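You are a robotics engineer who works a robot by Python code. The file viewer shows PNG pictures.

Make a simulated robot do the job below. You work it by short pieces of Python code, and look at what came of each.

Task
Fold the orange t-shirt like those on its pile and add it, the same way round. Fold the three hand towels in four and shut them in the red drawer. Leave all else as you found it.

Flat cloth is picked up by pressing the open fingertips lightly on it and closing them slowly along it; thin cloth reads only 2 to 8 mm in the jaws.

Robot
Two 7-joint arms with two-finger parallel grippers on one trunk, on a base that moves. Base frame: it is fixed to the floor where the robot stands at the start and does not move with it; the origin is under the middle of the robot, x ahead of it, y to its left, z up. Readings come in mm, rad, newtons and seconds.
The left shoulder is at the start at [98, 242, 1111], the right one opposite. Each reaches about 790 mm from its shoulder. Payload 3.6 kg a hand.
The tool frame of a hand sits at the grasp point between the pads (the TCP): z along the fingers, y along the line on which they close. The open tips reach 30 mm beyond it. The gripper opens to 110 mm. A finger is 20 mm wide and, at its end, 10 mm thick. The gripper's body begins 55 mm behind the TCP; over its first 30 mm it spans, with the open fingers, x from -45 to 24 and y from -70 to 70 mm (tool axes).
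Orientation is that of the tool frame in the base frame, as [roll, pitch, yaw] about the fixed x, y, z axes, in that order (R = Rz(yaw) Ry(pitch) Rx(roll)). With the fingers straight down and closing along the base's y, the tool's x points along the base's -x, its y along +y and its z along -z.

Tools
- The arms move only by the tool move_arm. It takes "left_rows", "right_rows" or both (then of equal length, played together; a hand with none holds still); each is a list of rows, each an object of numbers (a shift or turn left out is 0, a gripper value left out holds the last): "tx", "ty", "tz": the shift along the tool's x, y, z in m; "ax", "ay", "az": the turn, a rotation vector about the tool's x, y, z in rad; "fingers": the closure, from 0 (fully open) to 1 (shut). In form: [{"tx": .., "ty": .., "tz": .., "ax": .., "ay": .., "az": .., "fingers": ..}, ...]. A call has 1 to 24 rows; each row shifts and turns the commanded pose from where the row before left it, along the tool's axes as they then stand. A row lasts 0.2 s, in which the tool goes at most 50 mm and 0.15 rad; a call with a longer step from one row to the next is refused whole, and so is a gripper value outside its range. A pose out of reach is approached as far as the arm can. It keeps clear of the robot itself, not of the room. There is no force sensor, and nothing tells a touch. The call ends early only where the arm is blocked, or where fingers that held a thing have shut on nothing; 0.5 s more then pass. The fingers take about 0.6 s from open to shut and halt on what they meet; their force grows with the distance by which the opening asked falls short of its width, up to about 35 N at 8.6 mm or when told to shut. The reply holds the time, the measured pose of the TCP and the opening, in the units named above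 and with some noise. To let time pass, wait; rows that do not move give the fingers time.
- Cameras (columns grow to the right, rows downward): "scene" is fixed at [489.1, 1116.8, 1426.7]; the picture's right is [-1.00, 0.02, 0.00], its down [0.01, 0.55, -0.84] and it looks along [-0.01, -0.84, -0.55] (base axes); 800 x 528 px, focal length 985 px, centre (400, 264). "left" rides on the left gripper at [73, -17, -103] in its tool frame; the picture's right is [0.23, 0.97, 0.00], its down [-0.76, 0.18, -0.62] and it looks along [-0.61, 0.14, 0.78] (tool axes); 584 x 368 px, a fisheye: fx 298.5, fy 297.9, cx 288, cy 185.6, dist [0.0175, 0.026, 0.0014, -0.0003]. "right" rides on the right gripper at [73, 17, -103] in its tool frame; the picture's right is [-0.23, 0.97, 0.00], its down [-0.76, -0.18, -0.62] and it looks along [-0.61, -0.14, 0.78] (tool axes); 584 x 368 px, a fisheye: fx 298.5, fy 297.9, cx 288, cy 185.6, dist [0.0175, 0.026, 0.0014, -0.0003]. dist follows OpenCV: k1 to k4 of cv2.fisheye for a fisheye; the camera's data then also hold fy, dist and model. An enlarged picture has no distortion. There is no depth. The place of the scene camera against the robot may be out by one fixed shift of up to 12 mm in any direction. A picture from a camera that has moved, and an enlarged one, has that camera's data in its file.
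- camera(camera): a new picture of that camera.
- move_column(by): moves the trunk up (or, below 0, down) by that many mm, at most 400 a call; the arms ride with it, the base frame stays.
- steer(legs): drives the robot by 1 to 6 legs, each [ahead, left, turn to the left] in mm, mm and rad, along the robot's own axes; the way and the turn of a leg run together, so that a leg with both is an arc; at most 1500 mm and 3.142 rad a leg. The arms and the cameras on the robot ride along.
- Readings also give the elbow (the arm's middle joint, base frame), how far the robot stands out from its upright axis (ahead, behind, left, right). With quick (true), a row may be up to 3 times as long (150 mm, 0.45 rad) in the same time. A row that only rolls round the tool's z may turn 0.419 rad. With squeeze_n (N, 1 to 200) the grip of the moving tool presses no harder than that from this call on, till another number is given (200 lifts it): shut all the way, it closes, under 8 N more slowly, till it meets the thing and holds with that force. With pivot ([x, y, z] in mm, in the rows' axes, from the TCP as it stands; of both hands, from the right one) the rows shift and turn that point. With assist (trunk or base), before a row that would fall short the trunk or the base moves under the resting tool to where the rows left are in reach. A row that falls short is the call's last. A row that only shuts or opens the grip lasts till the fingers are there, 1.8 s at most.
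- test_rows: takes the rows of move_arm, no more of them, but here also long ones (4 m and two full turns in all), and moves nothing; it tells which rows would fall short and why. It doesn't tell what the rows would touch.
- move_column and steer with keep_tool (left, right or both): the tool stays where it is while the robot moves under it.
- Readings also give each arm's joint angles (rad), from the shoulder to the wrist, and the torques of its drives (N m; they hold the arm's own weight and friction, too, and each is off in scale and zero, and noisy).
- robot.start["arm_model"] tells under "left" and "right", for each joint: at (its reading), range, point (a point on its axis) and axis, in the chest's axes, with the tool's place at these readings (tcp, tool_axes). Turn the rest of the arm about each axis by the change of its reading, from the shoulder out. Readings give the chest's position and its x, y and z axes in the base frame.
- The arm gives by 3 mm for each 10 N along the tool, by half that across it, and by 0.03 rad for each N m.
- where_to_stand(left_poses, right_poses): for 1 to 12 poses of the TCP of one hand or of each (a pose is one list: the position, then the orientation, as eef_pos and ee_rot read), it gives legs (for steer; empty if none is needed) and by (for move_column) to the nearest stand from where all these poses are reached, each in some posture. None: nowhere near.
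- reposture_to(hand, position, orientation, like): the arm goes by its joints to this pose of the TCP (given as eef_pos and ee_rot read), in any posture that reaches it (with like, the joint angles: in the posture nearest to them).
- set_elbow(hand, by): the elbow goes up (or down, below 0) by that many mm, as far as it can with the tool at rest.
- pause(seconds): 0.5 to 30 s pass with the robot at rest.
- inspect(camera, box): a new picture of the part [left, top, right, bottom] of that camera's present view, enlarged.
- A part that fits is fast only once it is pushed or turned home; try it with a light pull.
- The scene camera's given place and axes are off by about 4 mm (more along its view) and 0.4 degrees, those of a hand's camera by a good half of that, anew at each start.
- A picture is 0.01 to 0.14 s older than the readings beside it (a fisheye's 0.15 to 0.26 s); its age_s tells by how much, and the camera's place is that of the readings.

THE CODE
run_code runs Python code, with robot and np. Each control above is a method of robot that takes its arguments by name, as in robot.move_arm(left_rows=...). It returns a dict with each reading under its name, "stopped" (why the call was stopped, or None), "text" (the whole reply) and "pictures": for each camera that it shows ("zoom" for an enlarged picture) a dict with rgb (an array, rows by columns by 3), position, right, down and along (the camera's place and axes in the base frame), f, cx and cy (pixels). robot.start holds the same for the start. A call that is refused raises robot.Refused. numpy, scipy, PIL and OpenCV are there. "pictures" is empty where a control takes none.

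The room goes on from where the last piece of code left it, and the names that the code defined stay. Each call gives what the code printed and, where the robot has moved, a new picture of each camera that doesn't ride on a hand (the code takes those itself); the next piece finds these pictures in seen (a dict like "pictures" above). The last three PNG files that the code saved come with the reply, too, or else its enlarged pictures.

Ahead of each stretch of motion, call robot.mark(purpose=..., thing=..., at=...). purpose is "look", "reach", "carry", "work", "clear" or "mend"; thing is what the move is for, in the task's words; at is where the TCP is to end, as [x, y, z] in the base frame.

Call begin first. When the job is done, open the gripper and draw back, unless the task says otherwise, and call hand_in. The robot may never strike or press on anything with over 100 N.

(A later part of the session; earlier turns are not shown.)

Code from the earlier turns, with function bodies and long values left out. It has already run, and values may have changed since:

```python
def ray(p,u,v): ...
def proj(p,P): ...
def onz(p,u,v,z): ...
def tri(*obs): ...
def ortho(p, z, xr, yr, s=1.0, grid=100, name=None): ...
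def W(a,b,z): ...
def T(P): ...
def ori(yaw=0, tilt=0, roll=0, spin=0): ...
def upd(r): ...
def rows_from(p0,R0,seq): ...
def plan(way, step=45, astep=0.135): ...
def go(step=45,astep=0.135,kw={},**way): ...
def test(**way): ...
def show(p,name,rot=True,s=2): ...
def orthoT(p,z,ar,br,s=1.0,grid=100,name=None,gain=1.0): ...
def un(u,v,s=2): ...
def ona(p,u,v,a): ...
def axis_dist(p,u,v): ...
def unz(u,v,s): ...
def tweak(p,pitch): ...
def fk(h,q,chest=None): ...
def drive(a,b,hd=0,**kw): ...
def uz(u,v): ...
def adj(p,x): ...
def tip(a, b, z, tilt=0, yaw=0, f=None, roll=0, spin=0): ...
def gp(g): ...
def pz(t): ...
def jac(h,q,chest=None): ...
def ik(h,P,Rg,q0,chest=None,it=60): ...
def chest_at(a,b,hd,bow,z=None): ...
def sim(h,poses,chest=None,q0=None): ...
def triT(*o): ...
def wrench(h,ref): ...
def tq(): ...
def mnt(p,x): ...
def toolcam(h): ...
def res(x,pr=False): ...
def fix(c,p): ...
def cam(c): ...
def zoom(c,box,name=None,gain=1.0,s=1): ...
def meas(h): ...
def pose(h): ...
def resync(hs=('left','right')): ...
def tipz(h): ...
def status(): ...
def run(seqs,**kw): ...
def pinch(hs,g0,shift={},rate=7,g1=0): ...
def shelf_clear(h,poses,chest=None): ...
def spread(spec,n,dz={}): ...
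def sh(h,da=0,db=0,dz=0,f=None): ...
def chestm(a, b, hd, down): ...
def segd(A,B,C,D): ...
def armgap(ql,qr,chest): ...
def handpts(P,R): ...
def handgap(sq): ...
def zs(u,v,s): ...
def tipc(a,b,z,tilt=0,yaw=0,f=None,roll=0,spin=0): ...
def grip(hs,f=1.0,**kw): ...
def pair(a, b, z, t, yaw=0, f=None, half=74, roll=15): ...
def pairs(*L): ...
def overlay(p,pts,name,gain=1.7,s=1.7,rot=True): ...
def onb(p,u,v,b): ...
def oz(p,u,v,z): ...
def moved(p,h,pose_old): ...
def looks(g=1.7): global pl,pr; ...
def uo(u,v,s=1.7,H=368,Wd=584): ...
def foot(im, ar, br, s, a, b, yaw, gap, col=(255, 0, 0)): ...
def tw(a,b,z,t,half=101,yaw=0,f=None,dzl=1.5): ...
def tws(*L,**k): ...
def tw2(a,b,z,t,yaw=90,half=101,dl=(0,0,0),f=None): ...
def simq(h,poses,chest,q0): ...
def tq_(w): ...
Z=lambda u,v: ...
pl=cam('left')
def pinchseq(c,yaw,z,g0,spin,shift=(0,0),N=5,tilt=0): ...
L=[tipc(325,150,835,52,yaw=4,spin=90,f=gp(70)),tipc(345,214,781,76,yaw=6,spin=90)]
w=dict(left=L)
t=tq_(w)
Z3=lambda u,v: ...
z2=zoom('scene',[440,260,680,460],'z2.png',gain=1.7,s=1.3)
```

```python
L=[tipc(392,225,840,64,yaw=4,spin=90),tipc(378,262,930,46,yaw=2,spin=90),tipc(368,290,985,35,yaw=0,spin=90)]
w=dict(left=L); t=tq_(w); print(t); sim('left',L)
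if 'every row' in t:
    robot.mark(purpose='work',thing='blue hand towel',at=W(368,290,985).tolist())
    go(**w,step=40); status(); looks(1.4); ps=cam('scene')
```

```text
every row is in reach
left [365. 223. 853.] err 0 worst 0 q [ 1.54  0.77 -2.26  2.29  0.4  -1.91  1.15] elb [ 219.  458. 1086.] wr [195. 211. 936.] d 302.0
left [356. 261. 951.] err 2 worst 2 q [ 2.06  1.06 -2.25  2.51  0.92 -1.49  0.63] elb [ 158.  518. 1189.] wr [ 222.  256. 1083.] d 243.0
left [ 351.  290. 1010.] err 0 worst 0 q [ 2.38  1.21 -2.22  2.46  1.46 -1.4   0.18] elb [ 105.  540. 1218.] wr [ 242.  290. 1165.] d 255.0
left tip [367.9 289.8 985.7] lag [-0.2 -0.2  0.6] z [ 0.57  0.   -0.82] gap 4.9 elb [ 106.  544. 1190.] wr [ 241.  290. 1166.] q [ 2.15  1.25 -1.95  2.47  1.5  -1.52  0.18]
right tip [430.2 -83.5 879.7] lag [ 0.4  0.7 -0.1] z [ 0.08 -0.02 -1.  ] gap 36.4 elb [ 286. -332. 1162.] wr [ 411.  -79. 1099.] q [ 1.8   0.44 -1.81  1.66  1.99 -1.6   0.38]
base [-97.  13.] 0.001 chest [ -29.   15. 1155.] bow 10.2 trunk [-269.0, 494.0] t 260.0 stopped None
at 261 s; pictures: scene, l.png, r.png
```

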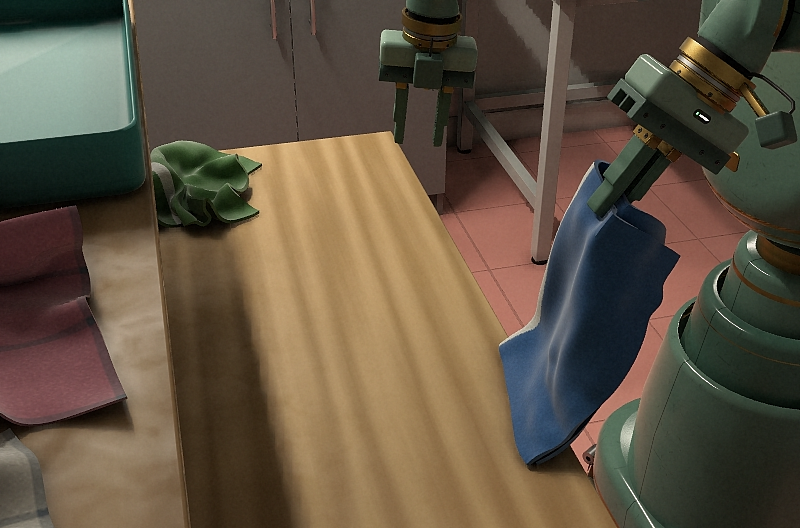

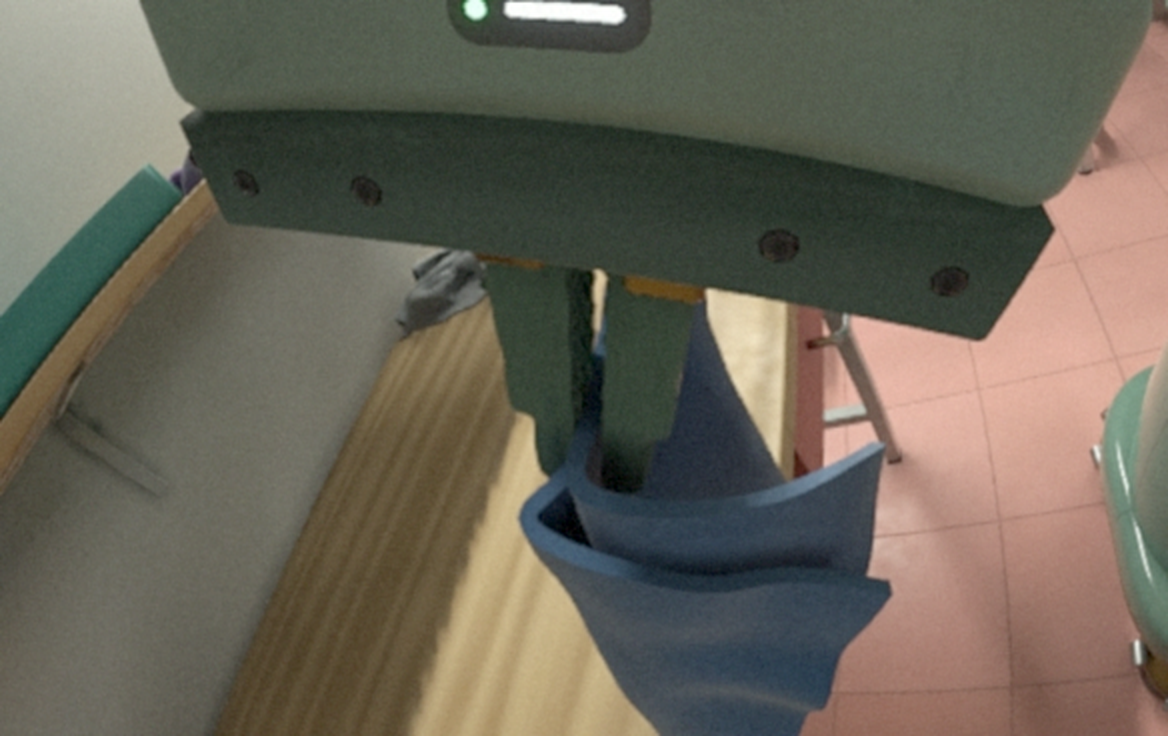

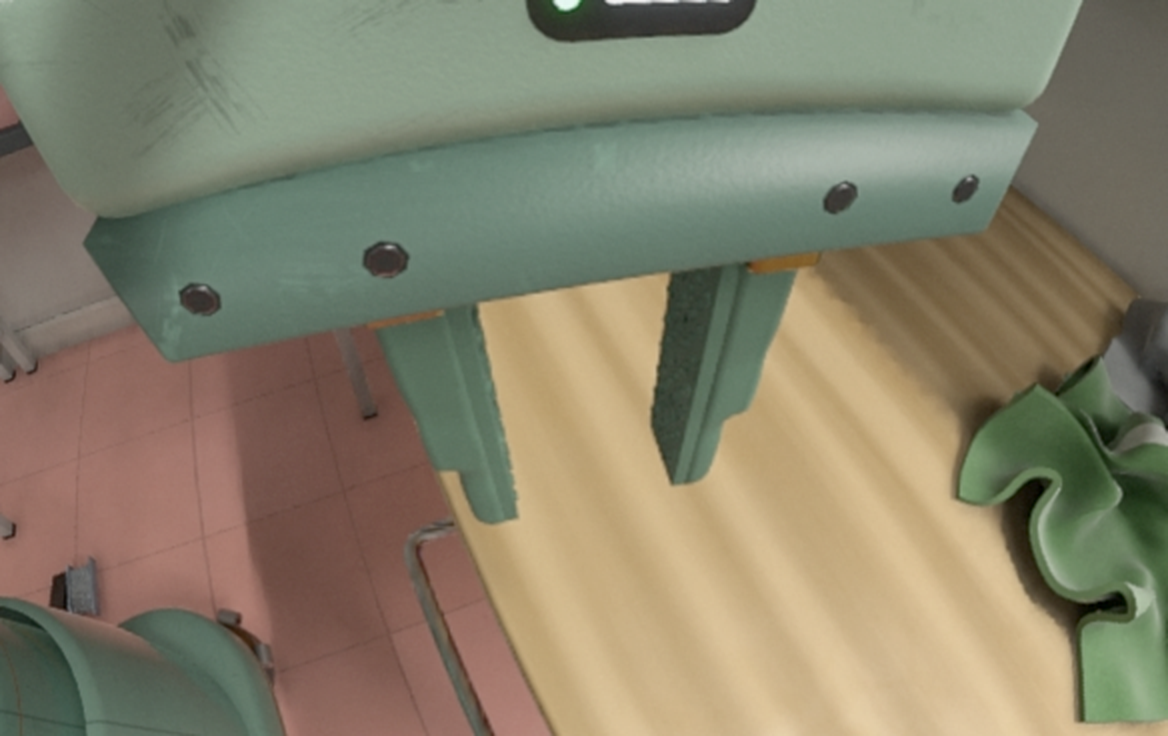

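```python
L=[tipc(335,290,995,25,yaw=0,spin=90),tipc(345,290,960,30,yaw=0,spin=90)]
w=dict(left=L); t=tq_(w); print(t)
if 'every row' in t:
    go(**w,step=30); status(); looks(1.4); ps=cam('scene')
    z2=zoom('scene',[440,130,740,500],'z2.png',gain=1.7,s=1.6)
```

```text
every row is in reach
left tip [344.5 289.3 959.7] lag [-0.4 -0.8 -0.2] z [ 0.5   0.   -0.87] gap 4.9 elb [ 105.  546. 1187.] wr [ 235.  289. 1151.] q [ 2.14  1.26 -2.    2.49  1.53 -1.52  0.19]
right tip [430.2 -83.7 879.7] lag [ 0.5  0.6 -0.1] z [ 0.08 -0.02 -1.  ] gap 36.4 elb [ 286. -332. 1162.] wr [ 411.  -79. 1099.] q [ 1.8   0.44 -1.81  1.66  1.99 -1.6   0.38]
base [-97.  14.] 0.001 chest [ -29.   14. 1156.] bow 10.2 trunk [-269.0, 494.0] t 262.7 stopped None
at 264 s; pictures: scene, l.png, r.png, z2.png
```

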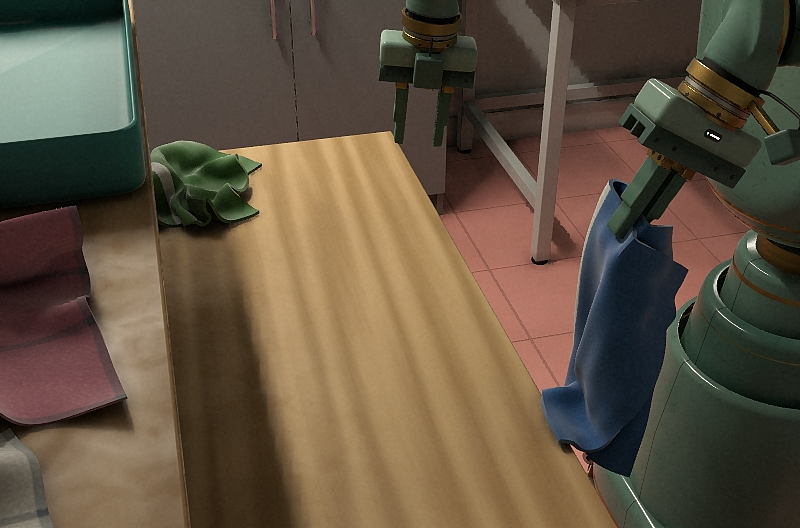

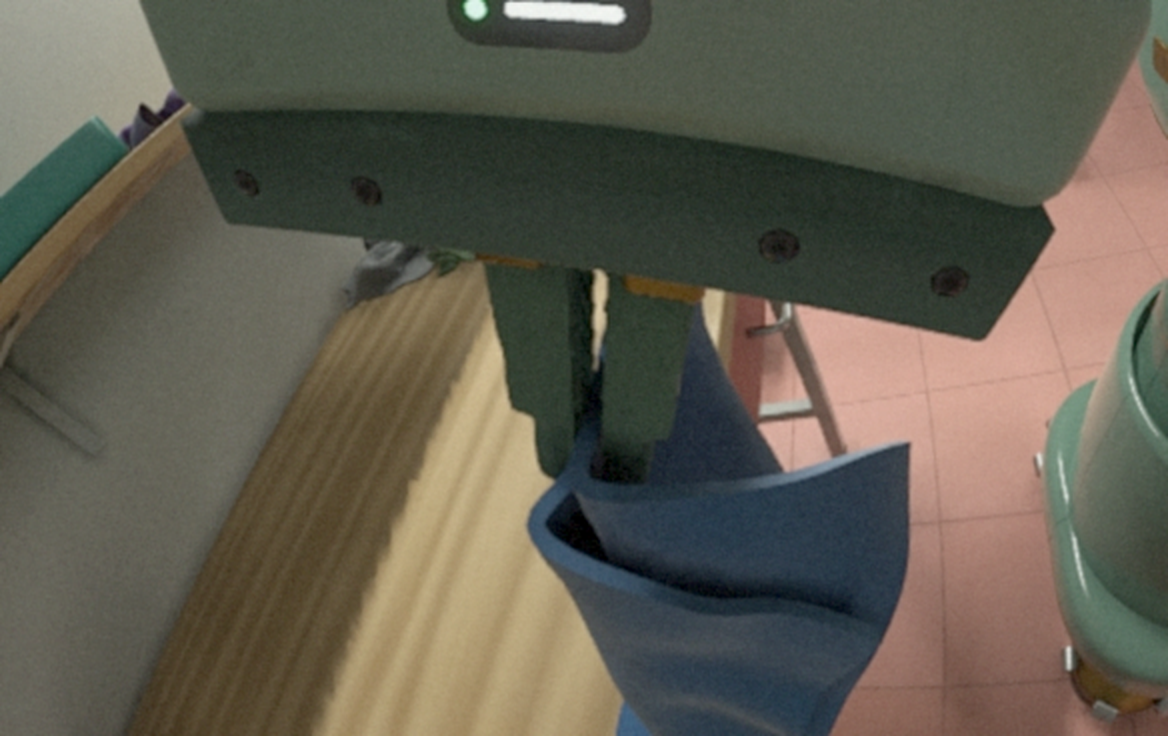

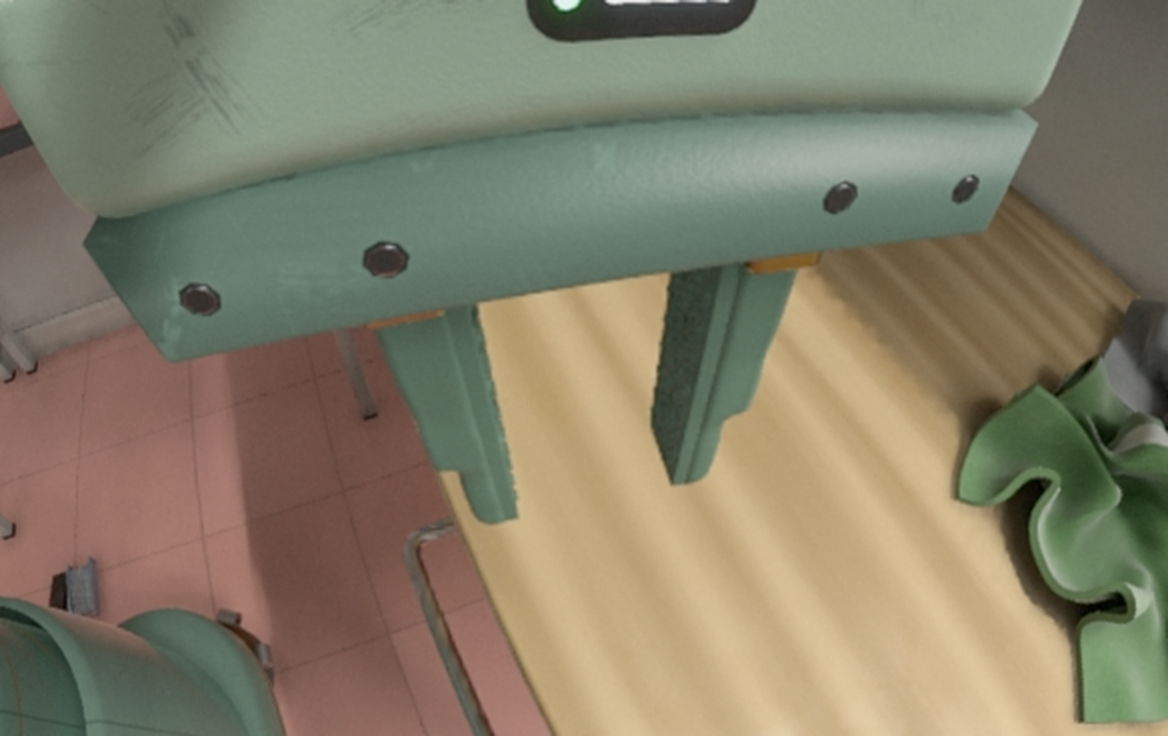

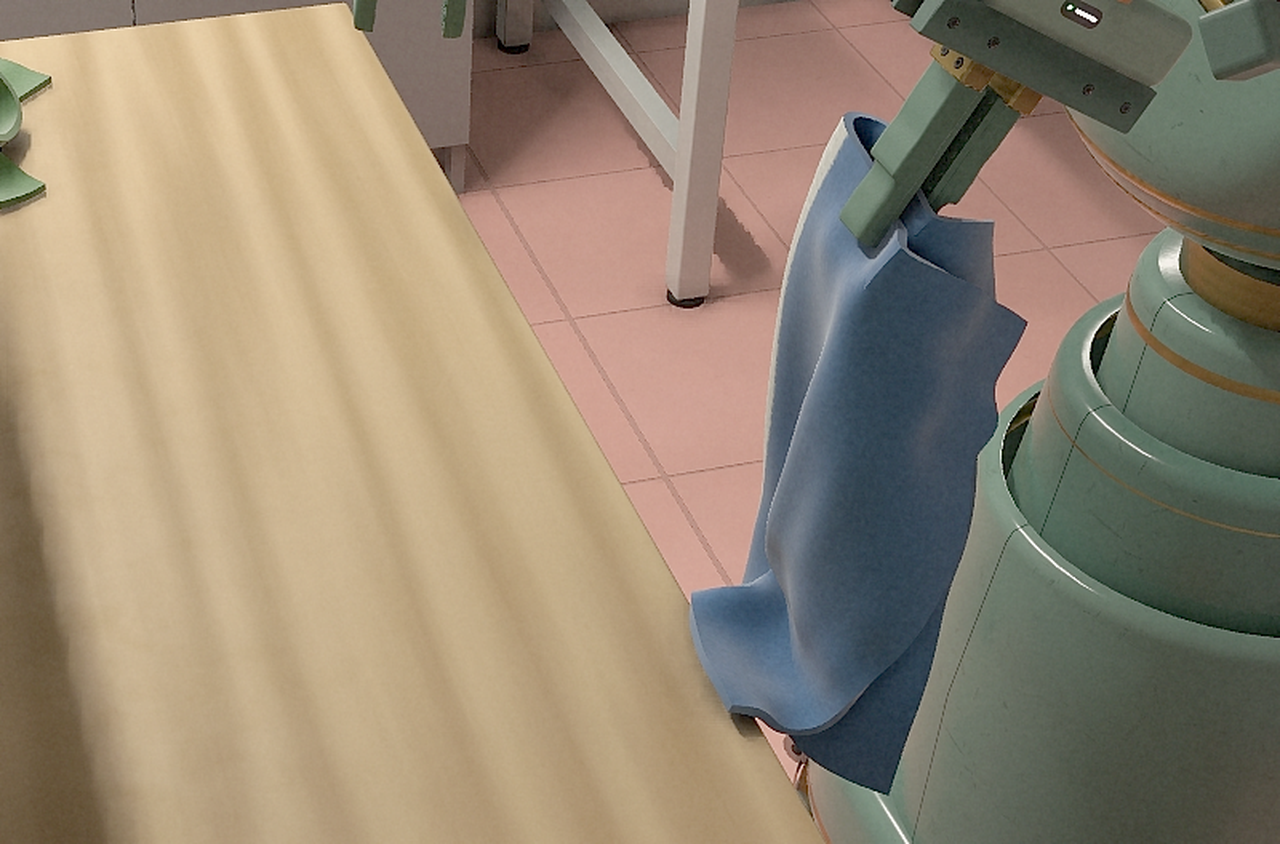

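```python
L=[tipc(312,290,975,18,yaw=6,spin=90),tipc(330,290,945,24,yaw=12,spin=90)]
w=dict(left=L); t=tq_(w); print(t)
if 'every row' in t:
    go(**w,step=36); status(); pl=cam('left'); ps=cam('scene')
    z2=zoom('scene',[440,150,760,520],'z2.png',gain=1.7,s=1.6)
```

```text
every row is in reach
left tip [329.3 289.7 944.5] lag [-0.7 -0.2 -0.4] z [ 0.4   0.08 -0.91] gap 4.9 elb [ 129.  533. 1201.] wr [ 242.  272. 1146.] q [ 2.16  1.16 -2.06  2.47  1.65 -1.62  0.47]
right tip [430.2 -83.6 879.8] lag [0.4 0.6 0. ] z [ 0.08 -0.02 -1.  ] gap 36.4 elb [ 286. -332. 1162.] wr [ 411.  -79. 1099.] q [ 1.8   0.44 -1.81  1.65  1.99 -1.6   0.38]
base [-97.  13.] 0.001 chest [ -30.   15. 1157.] bow 10.1 trunk [-269.0, 494.0] t 267.4 stopped None
at 268 s; pictures: scene, z2.png
```

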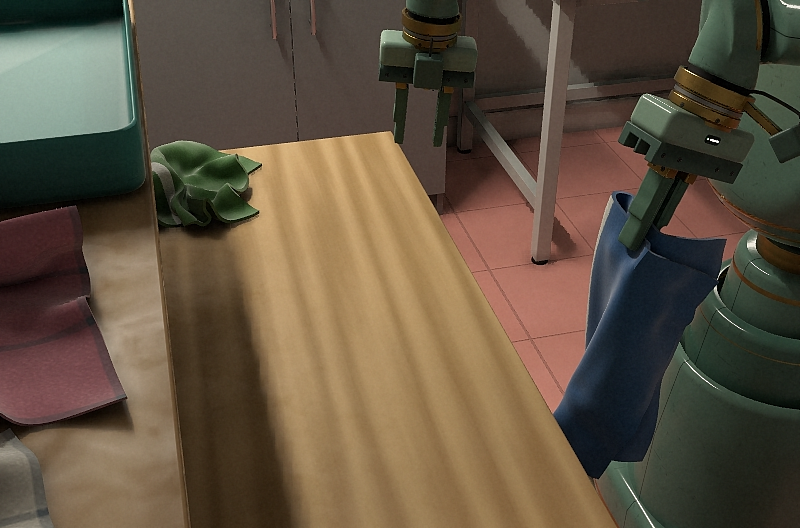

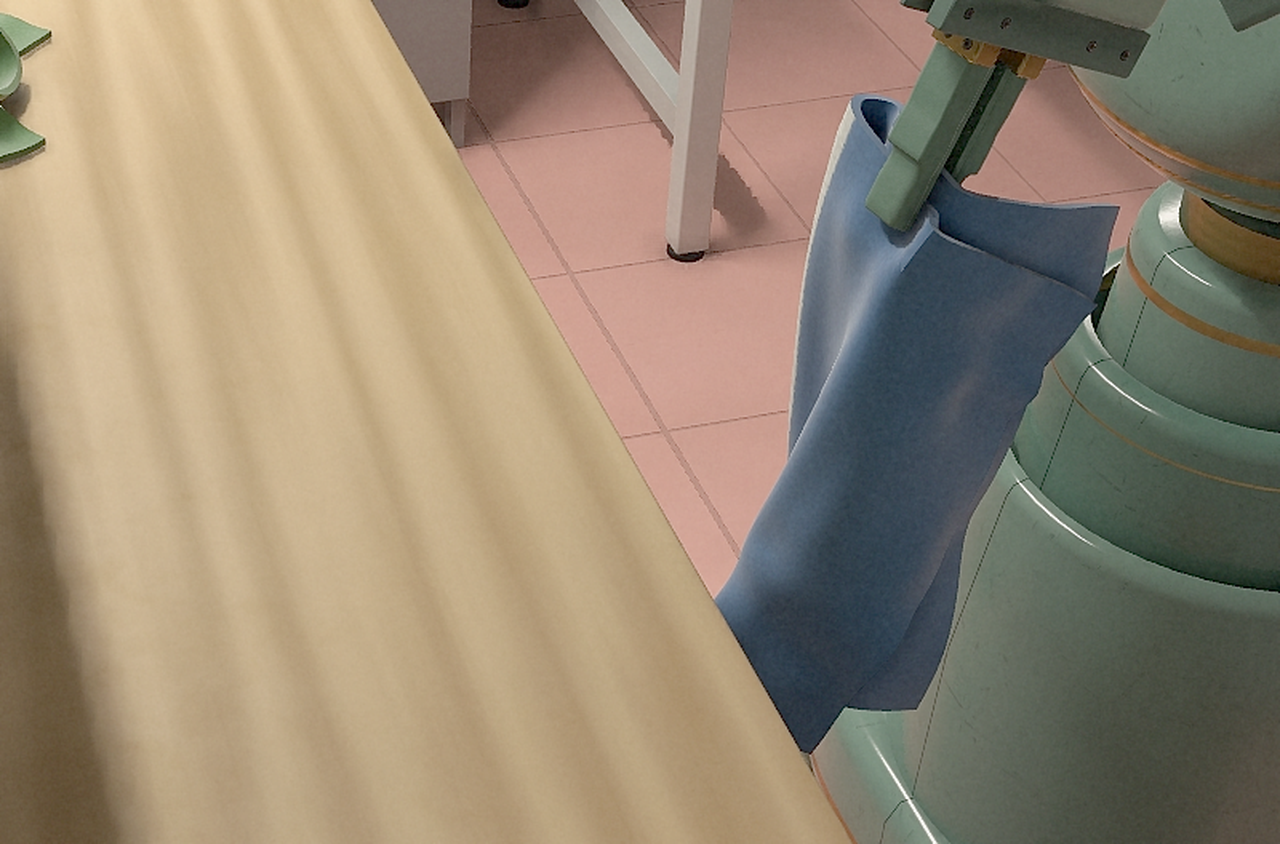

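```python
L=[tipc(385,290,880,35,yaw=6,spin=90),tipc(460,290,865,45,yaw=0,spin=90),tipc(510,290,875,52,yaw=0,spin=90)]
w=dict(left=L); t=tq_(w); print(t)
if 'every row' in t:
    robot.mark(purpose='work',thing='blue hand towel',at=W(510,290,875).tolist())
    go(**w,step=36); status(); looks(1.4); ps=cam('scene')
    z2=zoom('scene',[380,250,680,500],'z2.png',gain=1.7,s=1.5)
```

```text
every row is in reach
left tip [510.1 290.1 875.2] lag [0.1 0.1 0.2] z [ 0.79  0.   -0.62] gap 4.9 elb [ 184.  501. 1138.] wr [ 336.  290. 1011.] q [ 1.74  0.98 -2.05  1.99  0.6  -1.07  0.37]
right tip [430.2 -83.7 879.8] lag [0.5 0.6 0. ] z [ 0.08 -0.02 -1.  ] gap 36.4 elb [ 286. -332. 1162.] wr [ 411.  -79. 1099.] q [ 1.8   0.44 -1.81  1.66  1.99 -1.6   0.38]
base [-97.  14.] 0.001 chest [ -29.   14. 1156.] bow 10.2 trunk [-269.0, 494.0] t 273.1 stopped None
at 274 s; pictures: scene, l.png, r.png, z2.png
```

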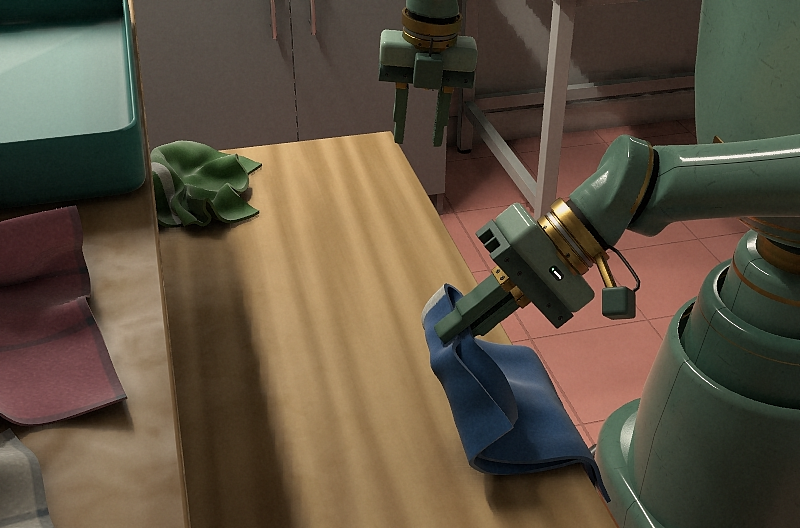

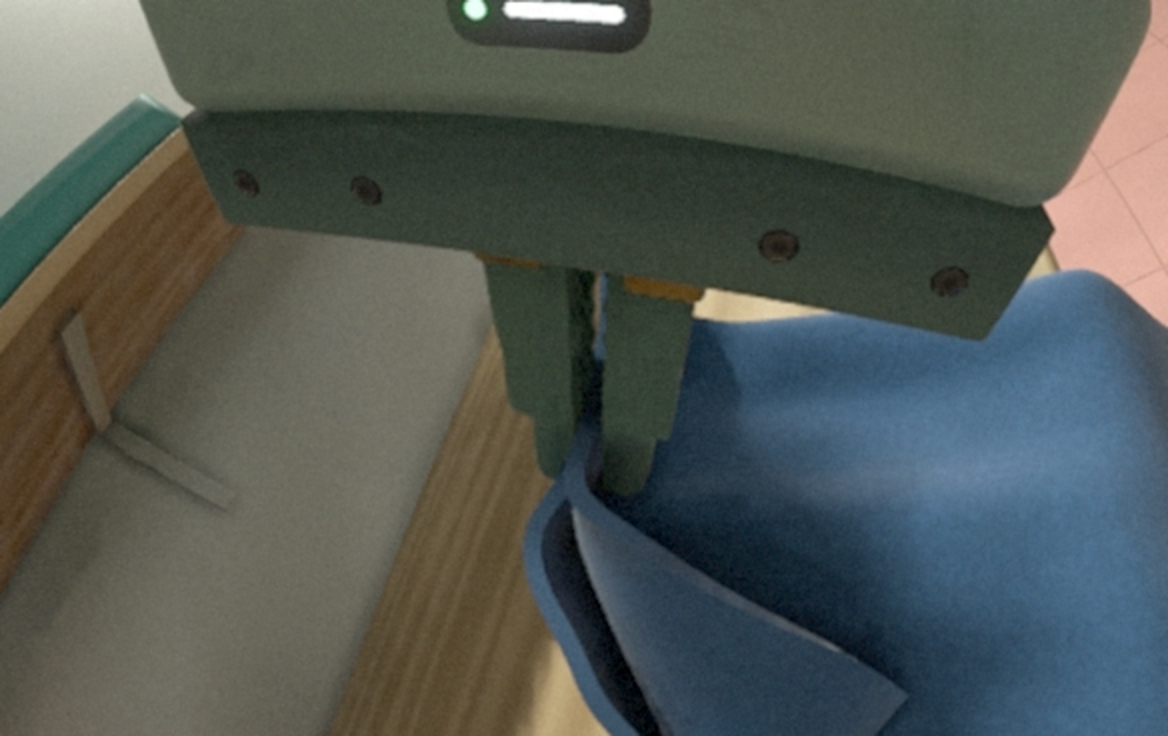

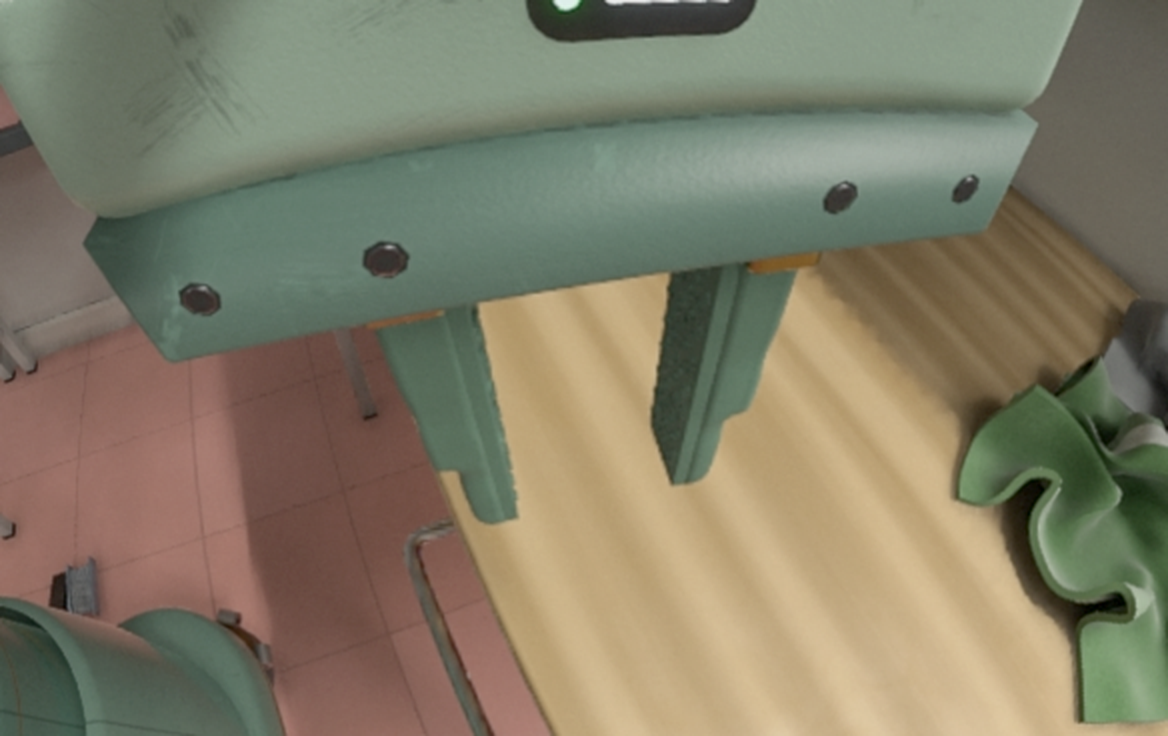

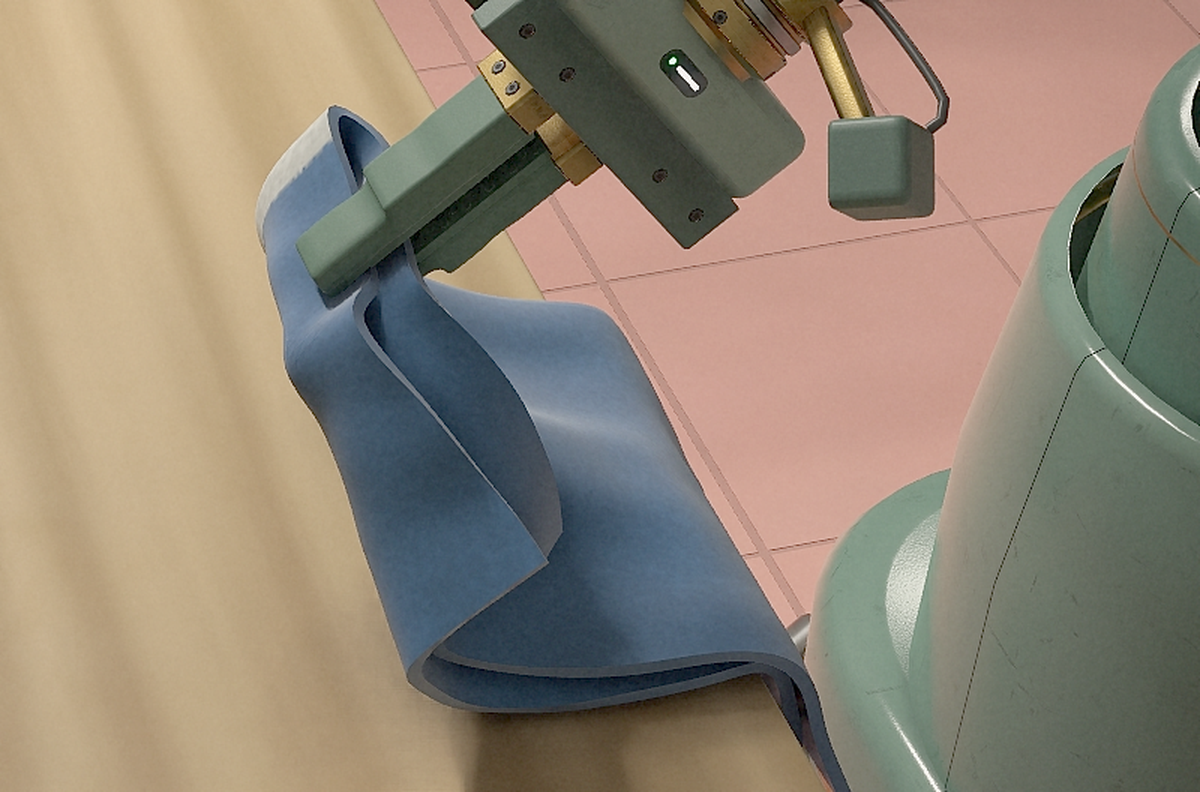

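```python
z3=zoom('scene',[490,320,650,520],'z3.png',gain=1.9,s=1.5)
zl=zoom('left',[0,0,230,260],'zl.png',gain=1.5,s=1.5)
Z5=lambda u,v: zs(u,v,1.5)
print('free side',[oz(z2,*Z5(*x),781) for x in ((480,712),(760,665))],'fold side',[oz(z2,*Z5(*x),792) for x in ((440,284),(545,300),(600,310))])
print('wing',triT((pl,*un(907,697)),(z2,*Z5(562,532))))
```

```text
free side [array([491., 382., 781.]), array([406., 384., 781.])] fold side [array([444., 205., 792.]), array([414., 222., 792.]), array([398., 231., 792.])]
wing (array([456.6, 342.8, 810.1]), [3.4, 3.4])
at 274 s; pictures: z3.png, zl.png
```

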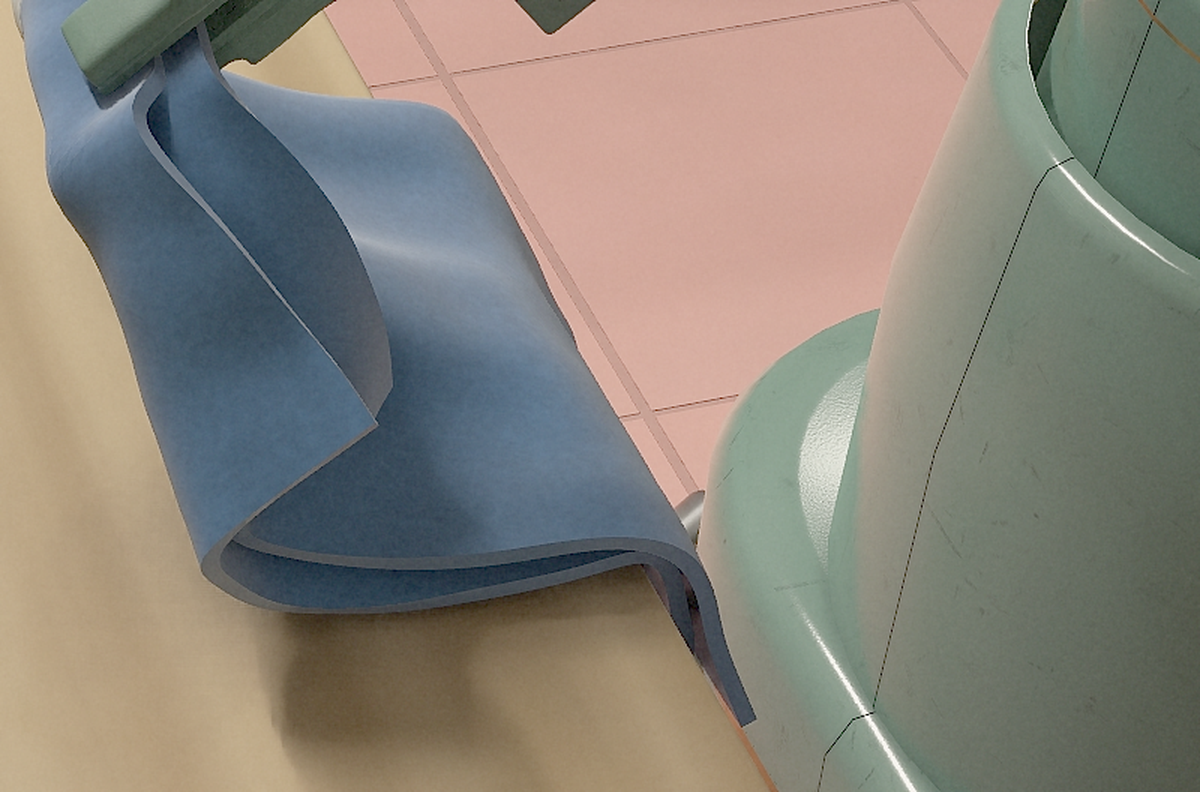

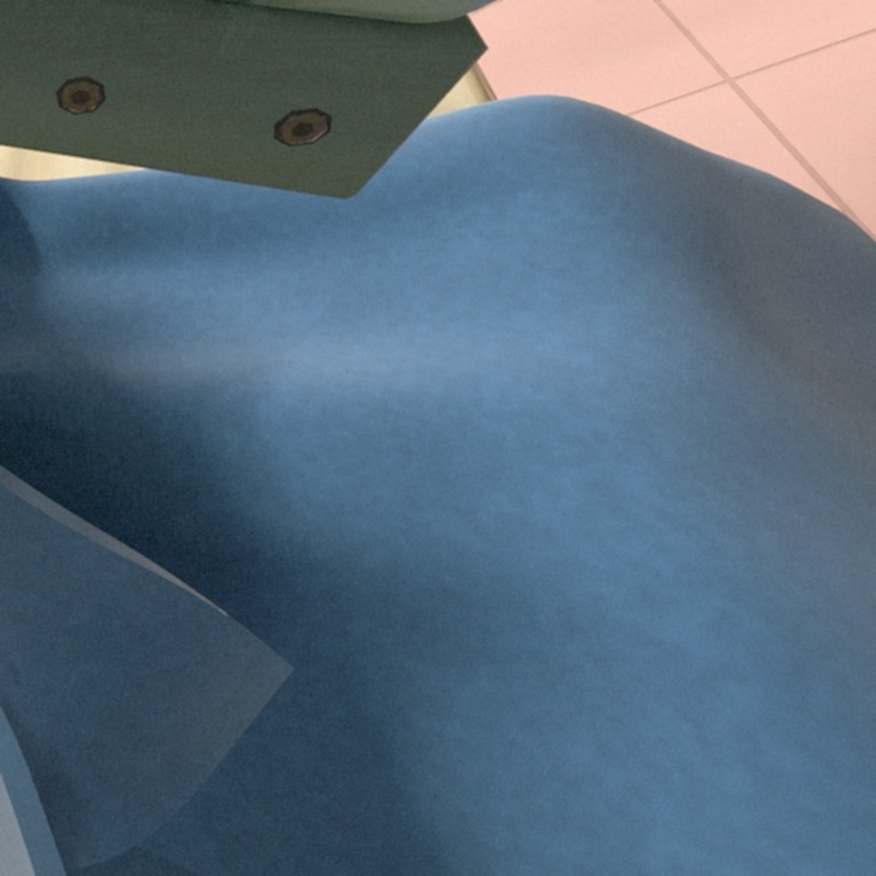

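```python
L=[tipc(547,292,876,58,yaw=-4,spin=90),tipc(505,298,872,64,yaw=-4,spin=80),tipc(465,305,858,68,yaw=-4,spin=70)]
print([ (T(p[1][:,0])).round(2) for p in L])
w=dict(left=L); t=tq_(w); print(t)
```

```text
[array([ 0.07,  1.  , -0.  ]), array([-0.01,  0.99, -0.16]), array([-0.06,  0.95, -0.32])]
every row is in reach
at 274 s; pictures: scene
```

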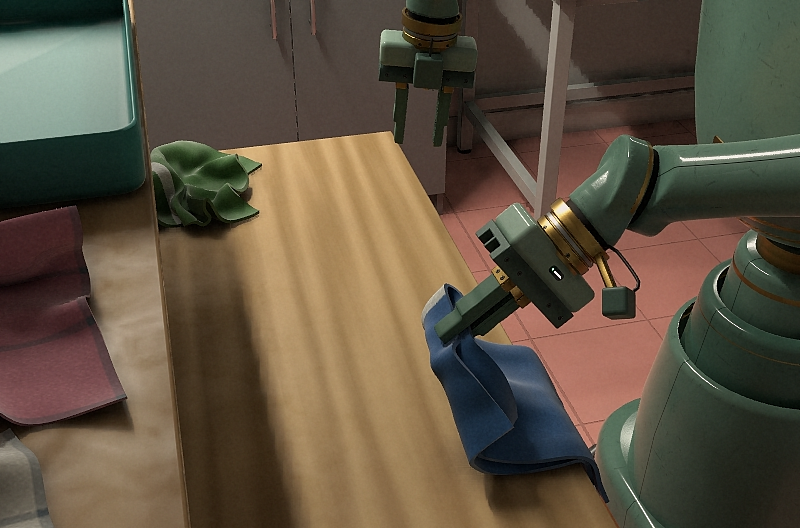

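```python
L=[tipc(547,292,876,58,yaw=-4,spin=92),tipc(505,298,870,64,yaw=-4,spin=103),tipc(468,305,856,68,yaw=-4,spin=112)]
w=dict(left=L); t=tq_(w); print(t)
if 'every row' in t:
    go(**w,step=25); status(); looks(1.4); ps=cam('scene')
    z2=zoom('scene',[380,250,680,500],'z2.png',gain=1.7,s=1.5)
```

```text
every row is in reach
left tip [467.2 304.1 852.9] lag [-0.8 -0.7  0.2] z [ 0.93 -0.07 -0.37] gap 4.9 elb [ 142.  524. 1103.] wr [263. 319. 938.] q [ 1.52  1.11 -2.1   2.08 -0.11 -1.13  0.36]
right tip [430.1 -83.5 879.7] lag [ 0.3  0.8 -0.1] z [ 0.08 -0.02 -1.  ] gap 36.4 elb [ 286. -332. 1162.] wr [ 411.  -79. 1099.] q [ 1.8   0.44 -1.81  1.65  1.99 -1.6   0.38]
base [-97.  14.] 0.001 chest [ -30.   14. 1157.] bow 10.1 trunk [-269.0, 494.0] t 276.0 stopped None
at 276 s; pictures: scene, l.png, r.png, z2.png
```

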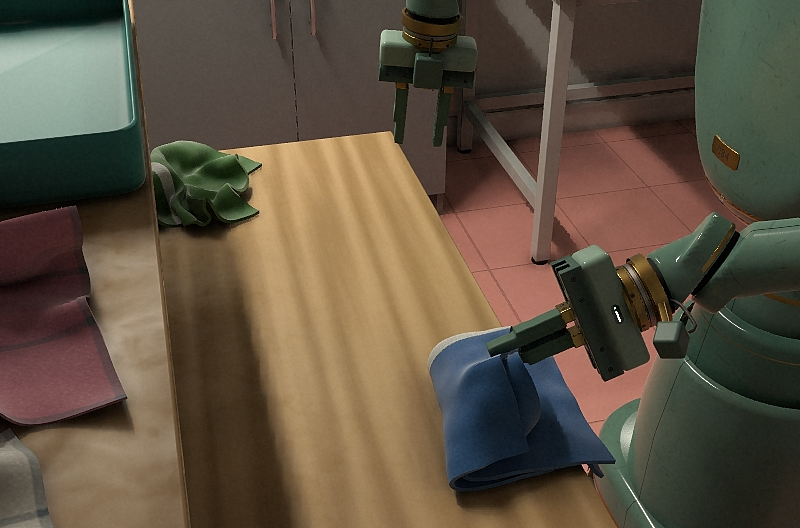

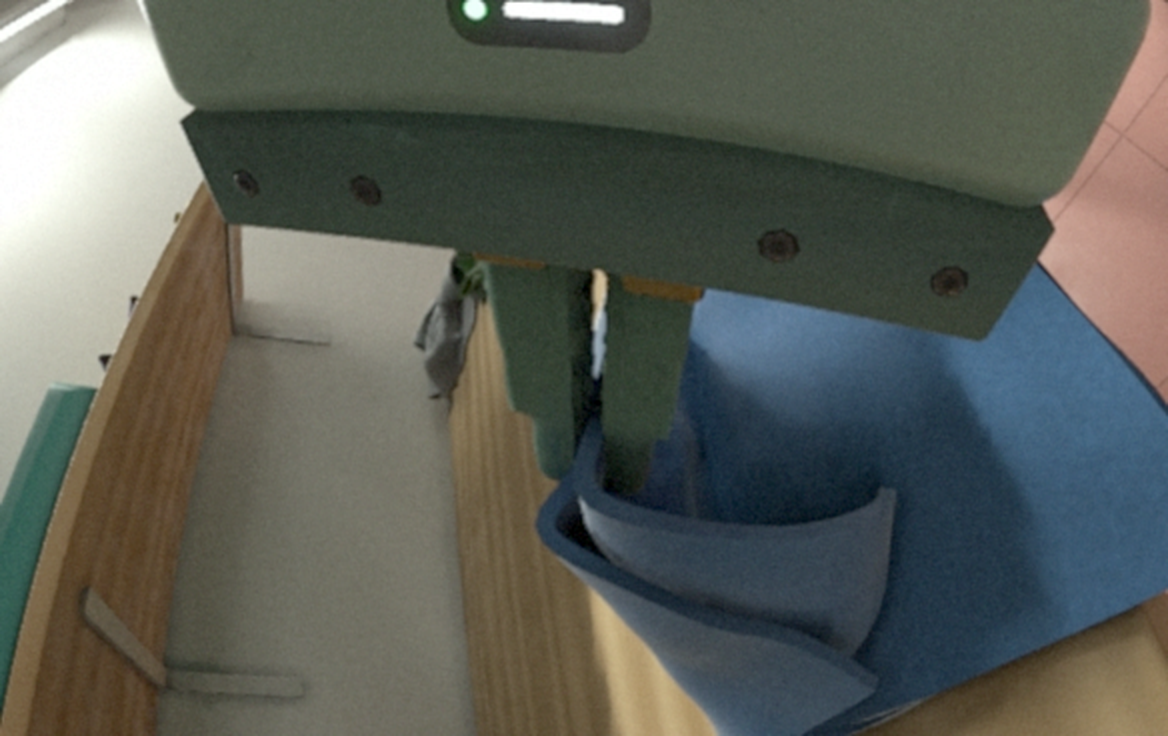

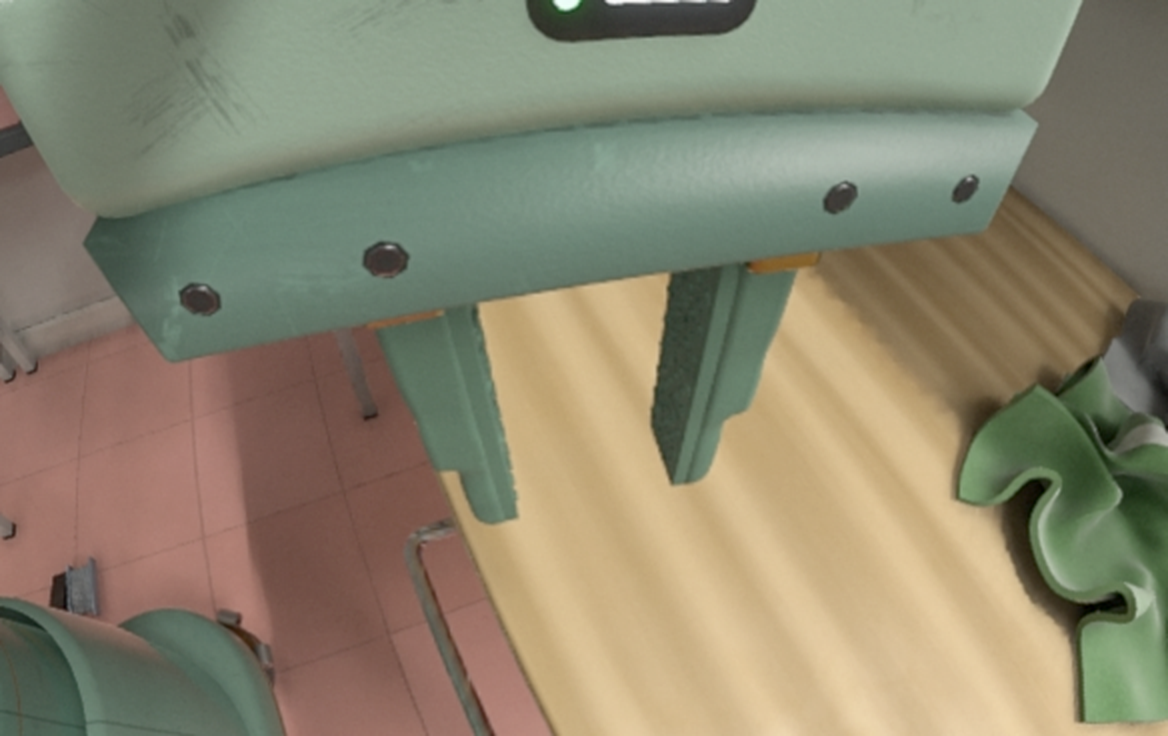

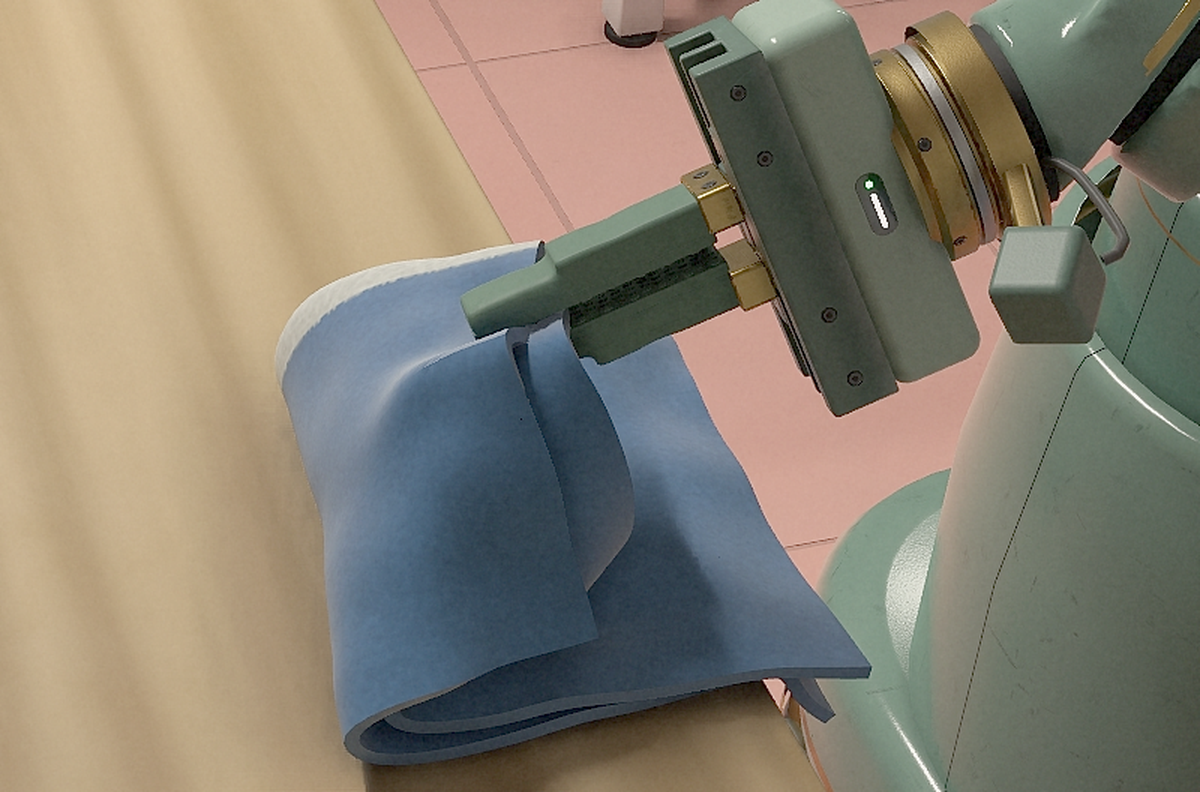

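```python
L=[tipc(466,318,888,70,yaw=-4,spin=125)]
w=dict(left=L); t=tq_(w); print(t)
if 'every row' in t:
    go(**w,step=25); status(); looks(1.4); ps=cam('scene')
    z2=zoom('scene',[380,250,680,500],'z2.png',gain=1.7,s=1.5)
```

```text
every row is in reach
left tip [465.8 318.3 883.2] lag [-0.2  0.3  0.6] z [ 0.94 -0.07 -0.34] gap 4.9 elb [ 125.  537. 1121.] wr [259. 333. 964.] q [ 1.62  1.18 -2.14  2.14 -0.1  -1.09  0.09]
right tip [430.2 -83.5 879.7] lag [ 0.4  0.7 -0.1] z [ 0.08 -0.02 -1.  ] gap 36.4 elb [ 286. -332. 1162.] wr [ 411.  -79. 1099.] q [ 1.8   0.44 -1.81  1.65  1.99 -1.6   0.38]
base [-97.  13.] 0.001 chest [ -30.   14. 1157.] bow 10.1 trunk [-269.0, 494.0] t 277.1 stopped None
at 278 s; pictures: scene, l.png, r.png, z2.png
```

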